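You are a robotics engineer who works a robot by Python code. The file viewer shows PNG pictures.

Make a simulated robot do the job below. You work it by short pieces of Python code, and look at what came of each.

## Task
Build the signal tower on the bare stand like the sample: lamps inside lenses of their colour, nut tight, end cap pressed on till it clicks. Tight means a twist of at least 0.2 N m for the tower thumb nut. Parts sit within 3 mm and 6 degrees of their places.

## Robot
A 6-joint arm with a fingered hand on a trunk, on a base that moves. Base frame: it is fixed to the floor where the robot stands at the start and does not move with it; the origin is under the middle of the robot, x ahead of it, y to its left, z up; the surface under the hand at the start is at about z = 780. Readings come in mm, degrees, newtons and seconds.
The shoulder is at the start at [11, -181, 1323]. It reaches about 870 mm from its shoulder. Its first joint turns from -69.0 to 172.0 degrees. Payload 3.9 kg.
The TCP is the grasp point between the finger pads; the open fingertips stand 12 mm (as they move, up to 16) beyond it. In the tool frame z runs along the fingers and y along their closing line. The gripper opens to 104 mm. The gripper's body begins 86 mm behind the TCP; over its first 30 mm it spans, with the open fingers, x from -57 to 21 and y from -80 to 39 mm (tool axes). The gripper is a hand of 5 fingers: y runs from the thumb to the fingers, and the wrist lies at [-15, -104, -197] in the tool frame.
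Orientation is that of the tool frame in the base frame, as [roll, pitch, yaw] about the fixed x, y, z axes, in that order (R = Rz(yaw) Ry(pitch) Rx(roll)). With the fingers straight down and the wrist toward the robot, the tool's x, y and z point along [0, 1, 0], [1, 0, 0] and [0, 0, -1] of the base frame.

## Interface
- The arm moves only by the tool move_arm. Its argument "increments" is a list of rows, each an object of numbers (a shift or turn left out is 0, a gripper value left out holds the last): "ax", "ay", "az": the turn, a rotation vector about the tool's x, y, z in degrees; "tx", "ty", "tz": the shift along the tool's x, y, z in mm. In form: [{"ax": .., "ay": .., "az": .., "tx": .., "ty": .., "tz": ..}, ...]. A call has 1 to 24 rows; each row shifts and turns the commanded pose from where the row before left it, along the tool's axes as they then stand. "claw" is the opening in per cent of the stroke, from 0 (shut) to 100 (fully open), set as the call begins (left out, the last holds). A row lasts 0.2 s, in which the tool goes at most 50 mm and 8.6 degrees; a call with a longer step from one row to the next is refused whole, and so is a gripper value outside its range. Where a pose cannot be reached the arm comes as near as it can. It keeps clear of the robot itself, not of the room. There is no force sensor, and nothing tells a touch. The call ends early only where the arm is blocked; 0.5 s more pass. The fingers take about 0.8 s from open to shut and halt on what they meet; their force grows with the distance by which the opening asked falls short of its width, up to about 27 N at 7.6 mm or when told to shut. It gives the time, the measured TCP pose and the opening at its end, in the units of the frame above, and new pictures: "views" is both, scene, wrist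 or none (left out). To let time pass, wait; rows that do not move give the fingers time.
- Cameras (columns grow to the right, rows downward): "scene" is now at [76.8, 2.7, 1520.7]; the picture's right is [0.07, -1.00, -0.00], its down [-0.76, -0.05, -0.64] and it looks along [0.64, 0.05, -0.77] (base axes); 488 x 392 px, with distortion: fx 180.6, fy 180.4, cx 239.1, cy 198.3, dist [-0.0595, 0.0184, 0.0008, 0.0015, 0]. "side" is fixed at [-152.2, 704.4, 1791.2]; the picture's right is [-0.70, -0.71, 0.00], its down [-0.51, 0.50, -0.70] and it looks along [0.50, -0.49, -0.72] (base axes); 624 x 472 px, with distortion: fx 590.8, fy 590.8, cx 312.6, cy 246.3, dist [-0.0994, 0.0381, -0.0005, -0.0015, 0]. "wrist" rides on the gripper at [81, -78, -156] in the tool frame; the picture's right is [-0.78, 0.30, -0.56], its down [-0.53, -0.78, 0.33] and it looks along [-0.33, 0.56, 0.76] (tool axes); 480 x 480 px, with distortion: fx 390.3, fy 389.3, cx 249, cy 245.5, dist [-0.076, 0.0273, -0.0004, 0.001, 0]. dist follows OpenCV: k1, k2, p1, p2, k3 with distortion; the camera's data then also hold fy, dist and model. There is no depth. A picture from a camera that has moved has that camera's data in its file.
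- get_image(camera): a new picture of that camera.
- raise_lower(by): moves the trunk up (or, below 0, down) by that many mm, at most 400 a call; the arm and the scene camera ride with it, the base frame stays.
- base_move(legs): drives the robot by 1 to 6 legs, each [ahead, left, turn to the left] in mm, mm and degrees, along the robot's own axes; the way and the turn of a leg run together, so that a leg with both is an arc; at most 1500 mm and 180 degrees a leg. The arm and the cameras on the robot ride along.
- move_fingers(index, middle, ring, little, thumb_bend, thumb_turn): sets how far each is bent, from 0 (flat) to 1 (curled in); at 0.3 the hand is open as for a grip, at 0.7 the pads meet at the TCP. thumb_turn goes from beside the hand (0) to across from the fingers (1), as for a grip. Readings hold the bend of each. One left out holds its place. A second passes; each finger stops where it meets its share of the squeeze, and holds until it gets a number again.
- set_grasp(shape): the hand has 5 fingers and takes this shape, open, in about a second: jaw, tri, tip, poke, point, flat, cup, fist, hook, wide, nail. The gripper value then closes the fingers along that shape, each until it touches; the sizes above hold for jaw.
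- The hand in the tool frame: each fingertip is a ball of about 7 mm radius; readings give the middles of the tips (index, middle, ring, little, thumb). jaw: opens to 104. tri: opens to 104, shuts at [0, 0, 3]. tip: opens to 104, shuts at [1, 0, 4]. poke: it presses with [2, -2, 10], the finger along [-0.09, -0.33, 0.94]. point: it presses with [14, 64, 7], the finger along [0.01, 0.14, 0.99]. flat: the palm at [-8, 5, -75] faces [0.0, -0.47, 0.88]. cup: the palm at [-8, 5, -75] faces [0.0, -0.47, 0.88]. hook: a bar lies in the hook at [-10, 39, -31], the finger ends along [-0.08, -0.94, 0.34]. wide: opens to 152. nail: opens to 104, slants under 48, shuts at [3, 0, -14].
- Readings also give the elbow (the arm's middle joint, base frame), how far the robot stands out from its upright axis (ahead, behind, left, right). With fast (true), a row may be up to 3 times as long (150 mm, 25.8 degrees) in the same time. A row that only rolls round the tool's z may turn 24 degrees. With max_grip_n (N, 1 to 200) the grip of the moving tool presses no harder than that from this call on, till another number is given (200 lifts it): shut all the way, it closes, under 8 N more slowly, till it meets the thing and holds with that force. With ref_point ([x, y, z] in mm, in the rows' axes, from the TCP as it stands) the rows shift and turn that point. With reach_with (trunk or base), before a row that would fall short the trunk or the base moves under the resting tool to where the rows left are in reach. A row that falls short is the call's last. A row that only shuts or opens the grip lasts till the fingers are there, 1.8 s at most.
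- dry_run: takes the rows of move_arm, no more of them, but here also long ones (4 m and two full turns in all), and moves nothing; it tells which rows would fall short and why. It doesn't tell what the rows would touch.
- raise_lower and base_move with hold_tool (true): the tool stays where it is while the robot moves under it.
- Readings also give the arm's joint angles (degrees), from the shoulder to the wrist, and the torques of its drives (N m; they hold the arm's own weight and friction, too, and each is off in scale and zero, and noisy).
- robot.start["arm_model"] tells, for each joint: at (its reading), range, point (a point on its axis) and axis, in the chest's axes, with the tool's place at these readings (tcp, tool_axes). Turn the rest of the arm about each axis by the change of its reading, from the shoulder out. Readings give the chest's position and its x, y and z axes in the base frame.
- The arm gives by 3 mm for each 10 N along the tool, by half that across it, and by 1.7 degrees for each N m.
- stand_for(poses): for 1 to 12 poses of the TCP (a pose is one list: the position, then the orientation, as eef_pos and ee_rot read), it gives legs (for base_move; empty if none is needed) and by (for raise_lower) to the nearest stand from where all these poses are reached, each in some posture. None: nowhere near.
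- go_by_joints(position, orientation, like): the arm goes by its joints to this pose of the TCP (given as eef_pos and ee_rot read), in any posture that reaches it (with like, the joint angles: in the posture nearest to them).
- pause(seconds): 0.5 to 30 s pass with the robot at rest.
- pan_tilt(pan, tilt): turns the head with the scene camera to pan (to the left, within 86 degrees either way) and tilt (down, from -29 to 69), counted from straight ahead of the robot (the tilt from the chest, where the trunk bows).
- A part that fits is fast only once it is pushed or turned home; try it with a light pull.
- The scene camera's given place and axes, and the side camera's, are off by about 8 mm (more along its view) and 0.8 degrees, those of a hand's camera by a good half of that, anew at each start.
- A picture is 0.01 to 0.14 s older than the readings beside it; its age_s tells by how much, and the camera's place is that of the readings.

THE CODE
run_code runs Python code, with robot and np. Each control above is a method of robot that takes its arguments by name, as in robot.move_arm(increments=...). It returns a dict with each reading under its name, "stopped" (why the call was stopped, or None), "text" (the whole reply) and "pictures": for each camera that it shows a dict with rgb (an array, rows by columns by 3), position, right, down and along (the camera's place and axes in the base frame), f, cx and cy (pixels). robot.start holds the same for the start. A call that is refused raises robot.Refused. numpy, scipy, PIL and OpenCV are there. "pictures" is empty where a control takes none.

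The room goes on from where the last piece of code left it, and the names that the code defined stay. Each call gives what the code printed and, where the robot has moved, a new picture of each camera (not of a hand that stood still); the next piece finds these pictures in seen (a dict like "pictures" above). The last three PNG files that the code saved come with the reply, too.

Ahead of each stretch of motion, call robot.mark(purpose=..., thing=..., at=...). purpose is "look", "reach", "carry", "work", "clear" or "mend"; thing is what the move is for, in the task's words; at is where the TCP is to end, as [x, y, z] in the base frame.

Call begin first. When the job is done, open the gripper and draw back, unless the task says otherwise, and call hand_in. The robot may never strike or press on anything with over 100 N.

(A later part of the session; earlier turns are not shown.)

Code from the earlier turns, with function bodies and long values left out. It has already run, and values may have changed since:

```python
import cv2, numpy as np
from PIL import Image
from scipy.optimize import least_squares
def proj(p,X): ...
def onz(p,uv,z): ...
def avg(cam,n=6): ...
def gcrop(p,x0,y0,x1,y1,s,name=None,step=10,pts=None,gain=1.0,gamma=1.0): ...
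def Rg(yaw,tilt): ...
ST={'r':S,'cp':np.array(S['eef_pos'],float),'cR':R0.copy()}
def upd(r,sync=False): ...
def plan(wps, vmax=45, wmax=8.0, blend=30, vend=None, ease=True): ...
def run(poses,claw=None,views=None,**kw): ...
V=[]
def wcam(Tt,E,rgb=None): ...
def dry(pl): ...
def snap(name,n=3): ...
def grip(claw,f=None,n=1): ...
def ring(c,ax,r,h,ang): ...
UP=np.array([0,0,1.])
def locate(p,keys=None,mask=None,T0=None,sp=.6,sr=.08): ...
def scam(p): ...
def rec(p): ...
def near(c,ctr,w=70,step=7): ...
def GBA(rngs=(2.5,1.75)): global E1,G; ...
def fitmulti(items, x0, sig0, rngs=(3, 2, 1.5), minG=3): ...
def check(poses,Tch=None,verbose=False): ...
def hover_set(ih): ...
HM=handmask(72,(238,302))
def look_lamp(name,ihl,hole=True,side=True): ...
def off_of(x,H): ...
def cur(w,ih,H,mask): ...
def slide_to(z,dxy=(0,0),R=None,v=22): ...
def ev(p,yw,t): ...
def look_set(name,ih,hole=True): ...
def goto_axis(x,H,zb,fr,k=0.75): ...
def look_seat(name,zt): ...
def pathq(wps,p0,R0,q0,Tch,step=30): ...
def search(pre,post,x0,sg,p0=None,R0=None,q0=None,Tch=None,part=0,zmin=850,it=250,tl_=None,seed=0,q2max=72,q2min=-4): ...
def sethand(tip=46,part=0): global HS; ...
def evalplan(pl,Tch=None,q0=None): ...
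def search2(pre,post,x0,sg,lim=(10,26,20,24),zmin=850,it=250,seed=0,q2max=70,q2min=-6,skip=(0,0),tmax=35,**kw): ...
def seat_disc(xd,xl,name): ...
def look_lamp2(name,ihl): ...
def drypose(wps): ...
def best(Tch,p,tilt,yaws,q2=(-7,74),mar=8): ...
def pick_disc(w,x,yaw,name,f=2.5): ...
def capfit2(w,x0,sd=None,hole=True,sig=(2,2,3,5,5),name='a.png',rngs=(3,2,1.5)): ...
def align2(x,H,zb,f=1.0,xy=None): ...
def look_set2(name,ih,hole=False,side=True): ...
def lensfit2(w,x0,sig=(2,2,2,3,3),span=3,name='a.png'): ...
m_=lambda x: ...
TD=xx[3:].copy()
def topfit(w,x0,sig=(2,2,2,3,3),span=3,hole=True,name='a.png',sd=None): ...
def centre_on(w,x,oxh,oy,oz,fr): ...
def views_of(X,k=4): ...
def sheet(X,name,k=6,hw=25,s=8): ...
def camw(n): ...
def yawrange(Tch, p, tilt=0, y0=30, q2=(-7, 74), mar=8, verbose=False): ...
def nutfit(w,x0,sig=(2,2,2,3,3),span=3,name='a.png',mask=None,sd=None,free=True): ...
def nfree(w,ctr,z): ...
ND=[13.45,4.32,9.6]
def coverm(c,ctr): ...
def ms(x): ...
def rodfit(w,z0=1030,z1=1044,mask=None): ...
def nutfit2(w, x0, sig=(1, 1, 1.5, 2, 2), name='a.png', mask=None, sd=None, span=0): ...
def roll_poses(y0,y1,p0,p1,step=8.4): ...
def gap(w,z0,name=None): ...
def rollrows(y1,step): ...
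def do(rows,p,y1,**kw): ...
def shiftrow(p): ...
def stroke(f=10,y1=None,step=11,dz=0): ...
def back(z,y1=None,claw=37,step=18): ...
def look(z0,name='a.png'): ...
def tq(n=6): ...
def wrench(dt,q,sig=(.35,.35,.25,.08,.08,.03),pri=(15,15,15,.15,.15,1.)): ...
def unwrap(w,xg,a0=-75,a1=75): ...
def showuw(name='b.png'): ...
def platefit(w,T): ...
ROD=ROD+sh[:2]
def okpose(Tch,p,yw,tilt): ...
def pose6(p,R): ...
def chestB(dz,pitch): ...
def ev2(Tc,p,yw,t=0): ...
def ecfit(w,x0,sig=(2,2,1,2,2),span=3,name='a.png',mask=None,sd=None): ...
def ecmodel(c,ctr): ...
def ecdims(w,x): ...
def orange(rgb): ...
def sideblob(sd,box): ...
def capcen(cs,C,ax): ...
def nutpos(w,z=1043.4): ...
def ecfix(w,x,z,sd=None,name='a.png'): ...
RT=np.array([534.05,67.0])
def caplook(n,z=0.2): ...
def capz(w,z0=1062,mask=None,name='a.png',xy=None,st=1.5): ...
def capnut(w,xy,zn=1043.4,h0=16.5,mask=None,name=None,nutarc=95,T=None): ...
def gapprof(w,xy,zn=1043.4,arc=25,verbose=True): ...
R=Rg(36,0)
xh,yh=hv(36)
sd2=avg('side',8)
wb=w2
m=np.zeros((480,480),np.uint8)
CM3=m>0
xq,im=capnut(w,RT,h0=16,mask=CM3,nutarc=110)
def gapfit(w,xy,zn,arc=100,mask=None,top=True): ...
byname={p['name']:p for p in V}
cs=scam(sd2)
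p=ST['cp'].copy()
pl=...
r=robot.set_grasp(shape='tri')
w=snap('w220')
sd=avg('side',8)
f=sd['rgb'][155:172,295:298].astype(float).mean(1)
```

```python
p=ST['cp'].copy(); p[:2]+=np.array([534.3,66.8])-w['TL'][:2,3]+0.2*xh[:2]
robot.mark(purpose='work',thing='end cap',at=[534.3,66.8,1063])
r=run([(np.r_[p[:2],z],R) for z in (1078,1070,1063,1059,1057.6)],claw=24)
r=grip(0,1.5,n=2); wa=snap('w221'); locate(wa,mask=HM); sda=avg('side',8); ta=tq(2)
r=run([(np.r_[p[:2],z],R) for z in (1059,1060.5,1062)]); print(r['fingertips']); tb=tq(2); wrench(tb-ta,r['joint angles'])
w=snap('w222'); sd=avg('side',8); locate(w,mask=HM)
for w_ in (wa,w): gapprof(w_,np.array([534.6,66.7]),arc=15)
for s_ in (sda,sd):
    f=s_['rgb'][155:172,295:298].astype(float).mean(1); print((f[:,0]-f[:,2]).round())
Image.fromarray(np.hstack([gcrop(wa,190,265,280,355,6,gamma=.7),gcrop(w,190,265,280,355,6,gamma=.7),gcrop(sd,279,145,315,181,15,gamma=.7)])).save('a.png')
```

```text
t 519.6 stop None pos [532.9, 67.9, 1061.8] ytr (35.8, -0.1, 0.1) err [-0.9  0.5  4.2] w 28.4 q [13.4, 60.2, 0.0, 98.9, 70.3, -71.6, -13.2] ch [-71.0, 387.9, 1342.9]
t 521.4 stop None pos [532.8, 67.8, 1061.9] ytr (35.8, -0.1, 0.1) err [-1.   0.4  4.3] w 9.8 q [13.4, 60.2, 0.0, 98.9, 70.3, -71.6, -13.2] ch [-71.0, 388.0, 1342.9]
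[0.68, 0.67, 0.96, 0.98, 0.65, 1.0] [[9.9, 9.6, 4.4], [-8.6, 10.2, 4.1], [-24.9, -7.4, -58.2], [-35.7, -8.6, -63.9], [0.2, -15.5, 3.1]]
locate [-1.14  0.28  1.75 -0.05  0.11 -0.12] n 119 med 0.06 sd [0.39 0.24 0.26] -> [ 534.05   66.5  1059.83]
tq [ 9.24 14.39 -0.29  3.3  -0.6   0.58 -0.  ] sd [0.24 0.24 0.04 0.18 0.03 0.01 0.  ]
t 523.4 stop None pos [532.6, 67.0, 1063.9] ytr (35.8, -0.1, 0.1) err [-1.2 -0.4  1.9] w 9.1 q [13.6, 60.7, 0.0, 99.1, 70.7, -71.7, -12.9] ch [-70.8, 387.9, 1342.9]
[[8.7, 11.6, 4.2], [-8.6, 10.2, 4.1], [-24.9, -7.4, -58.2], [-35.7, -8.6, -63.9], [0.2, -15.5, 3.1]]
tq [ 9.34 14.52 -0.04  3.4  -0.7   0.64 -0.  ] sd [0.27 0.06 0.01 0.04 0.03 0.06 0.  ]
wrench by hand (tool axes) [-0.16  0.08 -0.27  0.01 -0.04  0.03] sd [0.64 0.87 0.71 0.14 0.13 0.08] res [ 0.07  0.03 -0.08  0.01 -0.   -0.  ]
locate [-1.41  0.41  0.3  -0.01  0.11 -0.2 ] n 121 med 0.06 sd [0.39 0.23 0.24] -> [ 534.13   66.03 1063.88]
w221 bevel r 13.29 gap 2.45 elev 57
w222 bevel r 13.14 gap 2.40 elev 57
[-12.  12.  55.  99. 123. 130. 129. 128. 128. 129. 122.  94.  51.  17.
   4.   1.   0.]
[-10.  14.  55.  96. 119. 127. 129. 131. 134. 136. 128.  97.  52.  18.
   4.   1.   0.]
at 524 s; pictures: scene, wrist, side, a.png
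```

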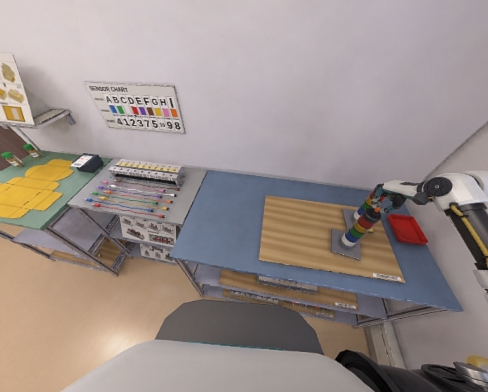

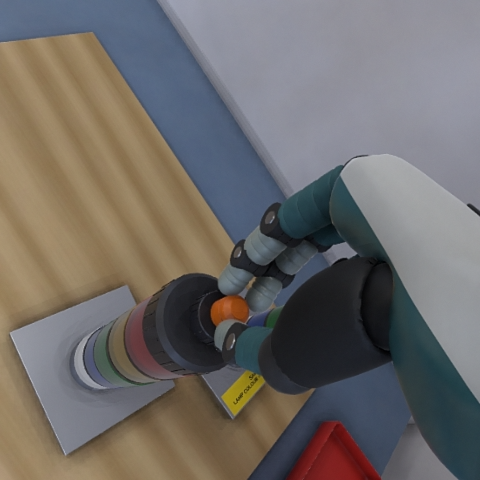

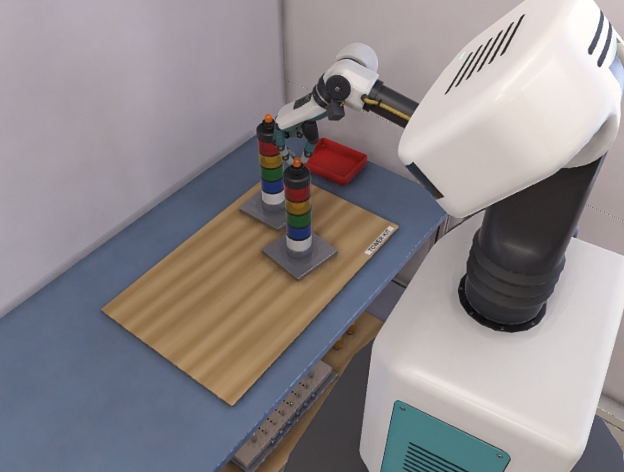

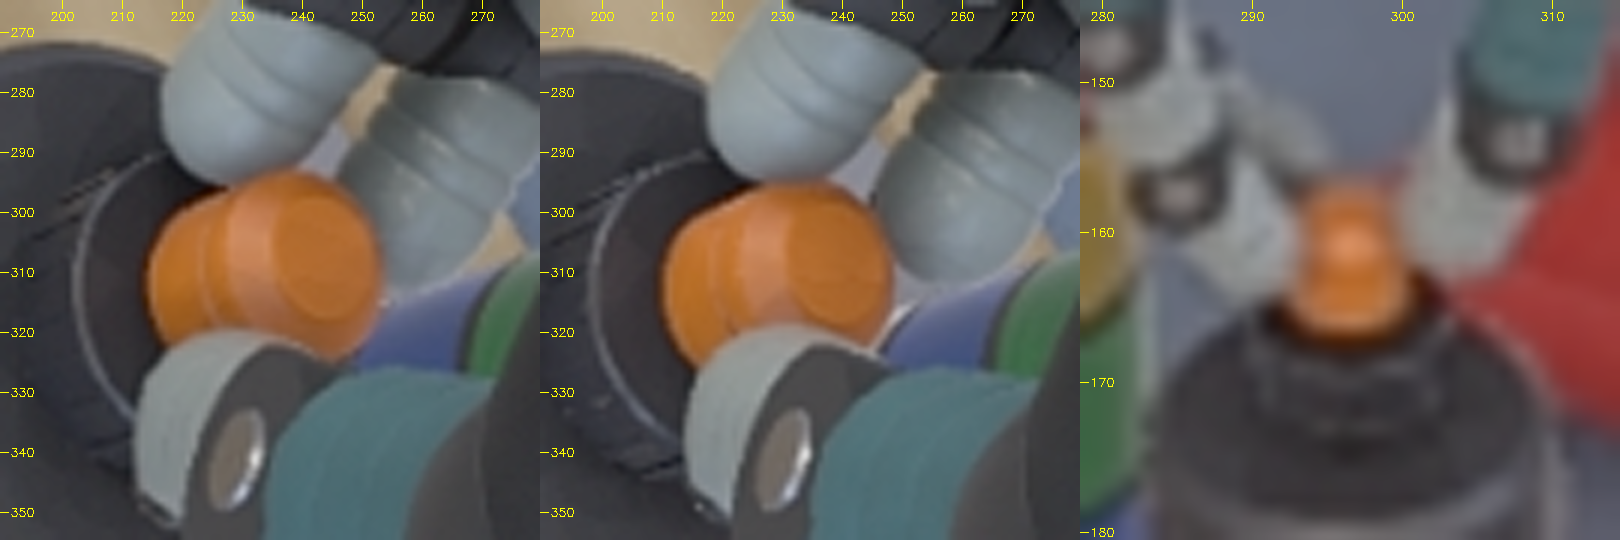

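```python
byname={p['name']:p for p in V}
def topmodel(c,ctr):
    mc=ecmodel(c,ctr+[0,0,32]); An=near(c,ctr,65,5); Aw=near(c,ctr,65,8)
    def m(x): 
        C=np.r_[x[:2],x[2]]
        return mc(np.r_[x[:2],x[4],0,0])+[ring(C,UP,TD[0],0,An),ring(C,UP,27.95,-TD[1],An),ring(C,UP,TD[3],-TD[2],An),ring(np.r_[x[:2],x[3]],UP,ND[0],-ND[2],Aw)]
    return m
for names in (('w172','w180'),('w173','w195'),('w174','w198'),('w172','w173','w174','w180','w195','w198','w189')):
    items=[]
    for n in names:
        c=wcam(byname[n]['TL'],E1,byname[n]['rgb']); items.append((c,topmodel(c,np.array([690,4.5,1028.])),.3,1))
    x,i=fitmulti(items,[690.3,4.3,1028.2,1044,1060.3],[2,2,2,2,2],rngs=(3,2,1.5),minG=2); print('sample',names,x.round(2),i['n'],round(i['med'],2))
for names in (('w217',),('w220',)):
    items=[]
    for n in names:
        c=wcam(byname[n]['TL'],E1,byname[n]['rgb']); items.append((c,topmodel(c,np.r_[ROD,1027.5]),.3,1))
    for xy in ([534.1,66.9],[534.6,66.75]):
        f=lambda m:(lambda v:m(np.r_[xy,v]))
        x,i=fitmulti([(c,f(m),a,b) for c,m,a,b in items],[1027.4,1043.4,1060.4],[2,2,2],rngs=(2,1.5,1.5),minG=2); print('own',names,xy,x.round(2),i['n'],round(i['med'],2))
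```

```text
sample ('w172', 'w180') [ 689.11    5.11 1029.54 1044.21 1061.22] 348 0.72
sample ('w173', 'w195') [ 688.76    5.   1029.78 1044.43 1061.46] 334 0.55
sample ('w174', 'w198') [ 689.45    5.04 1029.4  1044.19 1061.12] 322 0.57
sample ('w172', 'w173', 'w174', 'w180', 'w195', 'w198', 'w189') [ 689.08    5.06 1029.6  1044.3  1061.26] 1172 0.67
own ('w217',) [534.1, 66.9] [1027.92 1044.09 1061.52] 153 1.11
own ('w217',) [534.6, 66.75] [1026.82 1042.99 1060.53] 153 0.98
own ('w220',) [534.1, 66.9] [1027.53 1044.16 1061.08] 162 1.0
own ('w220',) [534.6, 66.75] [1026.57 1043.09 1060.19] 156 1.02
at 524 s; pictures: none, as the robot has not moved
```

```python
p=ST['cp'].copy(); sethand(46,0)
pl=plan([(p+[0,0,10],R,15),(p+[0,0,50],R),([480,150,1165],Rg(25,8))],blend=15); o=check(pl); print(o.round()[:,2:5].T); dry(pl)
robot.mark(purpose='clear',thing='end cap',at=[480,150,1165])
r=run([(p,R)]+pl,claw=80,max_grip_n=200)
w=snap('w223'); sd=avg('side',8); sc=avg('scene',4)
Image.fromarray(w['rgb']).resize((960,960),Image.BICUBIC).save('a.png')
gcrop(sd,225,100,385,290,6,name='b.png',gamma=.8,step=50);
```

```text
rows 6 ikerr 0.0 margin/rod/tower/sample/armz [  23.   36.   23.   89. 1138.] q2 61.0 78.0 dqmax 12.0 qend [  9.  78.   0. 121.  78. -67.  24.]
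[[ 36.  48.  69.  94. 118. 129.]
 [ 23.  44.  70.  93. 114. 125.]
 [ 89. 102. 133. 166. 193. 205.]]
t 528.0 stop None pos [481.1, 149.9, 1166.4] ytr (24.8, 7.7, 0.0) err [ 1.1 -0.1  1.4] w 82.8 q [11.9, 75.0, 0.0, 121.0, 75.9, -70.9, 24.1] ch [-71.2, 388.1, 1342.8]
at 528 s; pictures: scene, wrist, side, a.png, b.png
```

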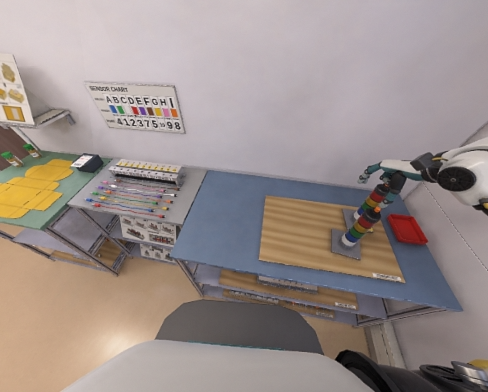

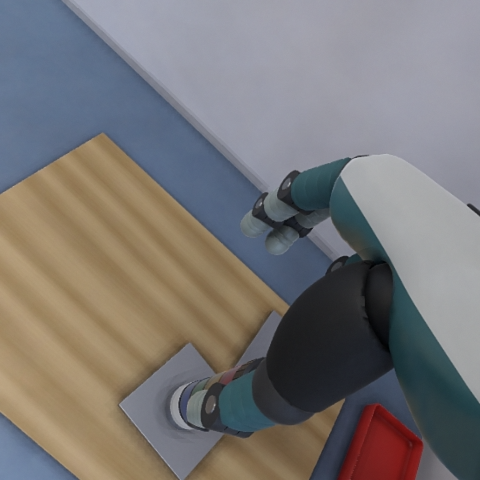

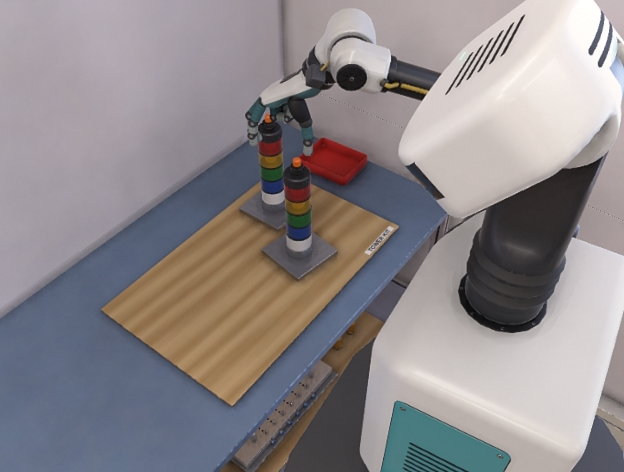

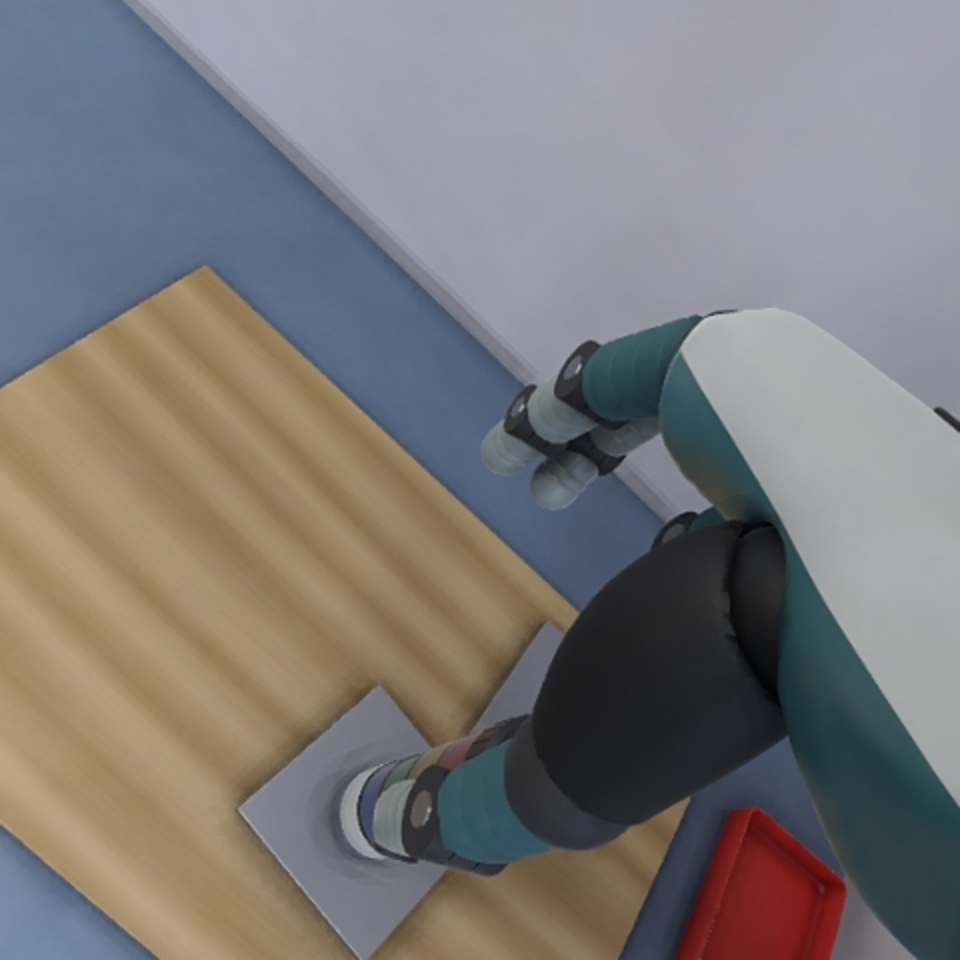

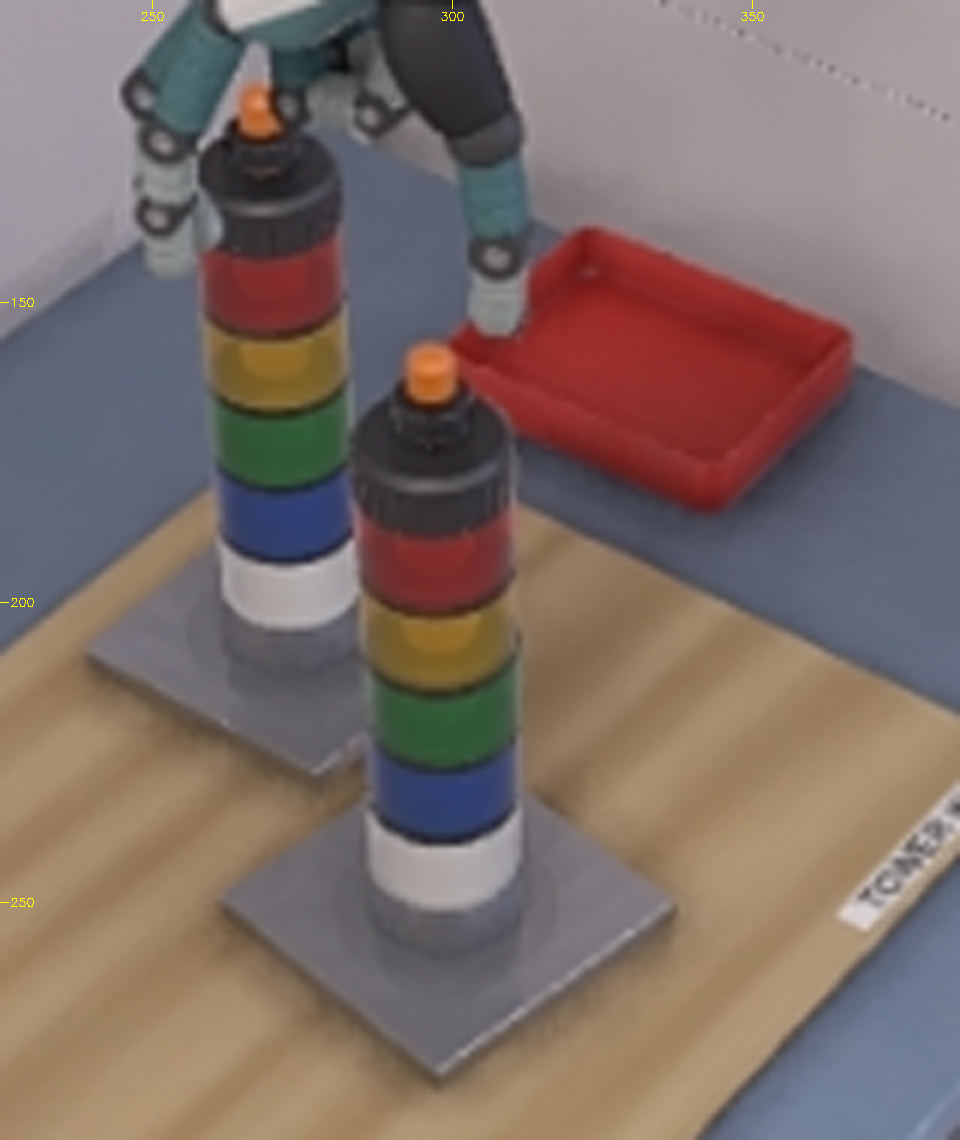

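```python
cs=scam(sd); f=sd['rgb'].astype(np.float32)
from scipy.signal import find_peaks
for nm,xy in (('own',ROD),('sample',np.array([689.8,4.9]))):
    d=cs['position'][:2]-xy; d/=np.linalg.norm(d); t=np.array([-d[1],d[0]]); zs=np.arange(806,1032,.1); v=0
    for k in (-8,-4,0,4,8):
        u=proj(cs,np.array([np.r_[xy+d*np.sqrt(27.7**2-k*k)+k*t,z] for z in zs])).astype(np.float32); v=v+cv2.remap(f,u[None,:,0],u[None,:,1],cv2.INTER_CUBIC)[0]/5
    g=v.max(1); pk,_=find_peaks(-g,prominence=15); ch=v[:,0]-v[:,2]; sel=(zs>995)&(zs<1015); ze=zs[sel][np.argmax(ch[sel]<ch[sel][:20].mean()/2)]
    print(nm,'dark rings',zs[pk].round(1),'cover lower edge',ze.round(1))
```

```text
own dark rings [ 860.7  897.6  933.7  971.2 1020.3] cover lower edge 1004.9
sample dark rings [ 861.8  898.4  934.7  971.9 1023.7] cover lower edge 1006.6
at 528 s; pictures: none, as the robot has not moved
```

Request:
hand_in()

```text
Handed in.
```

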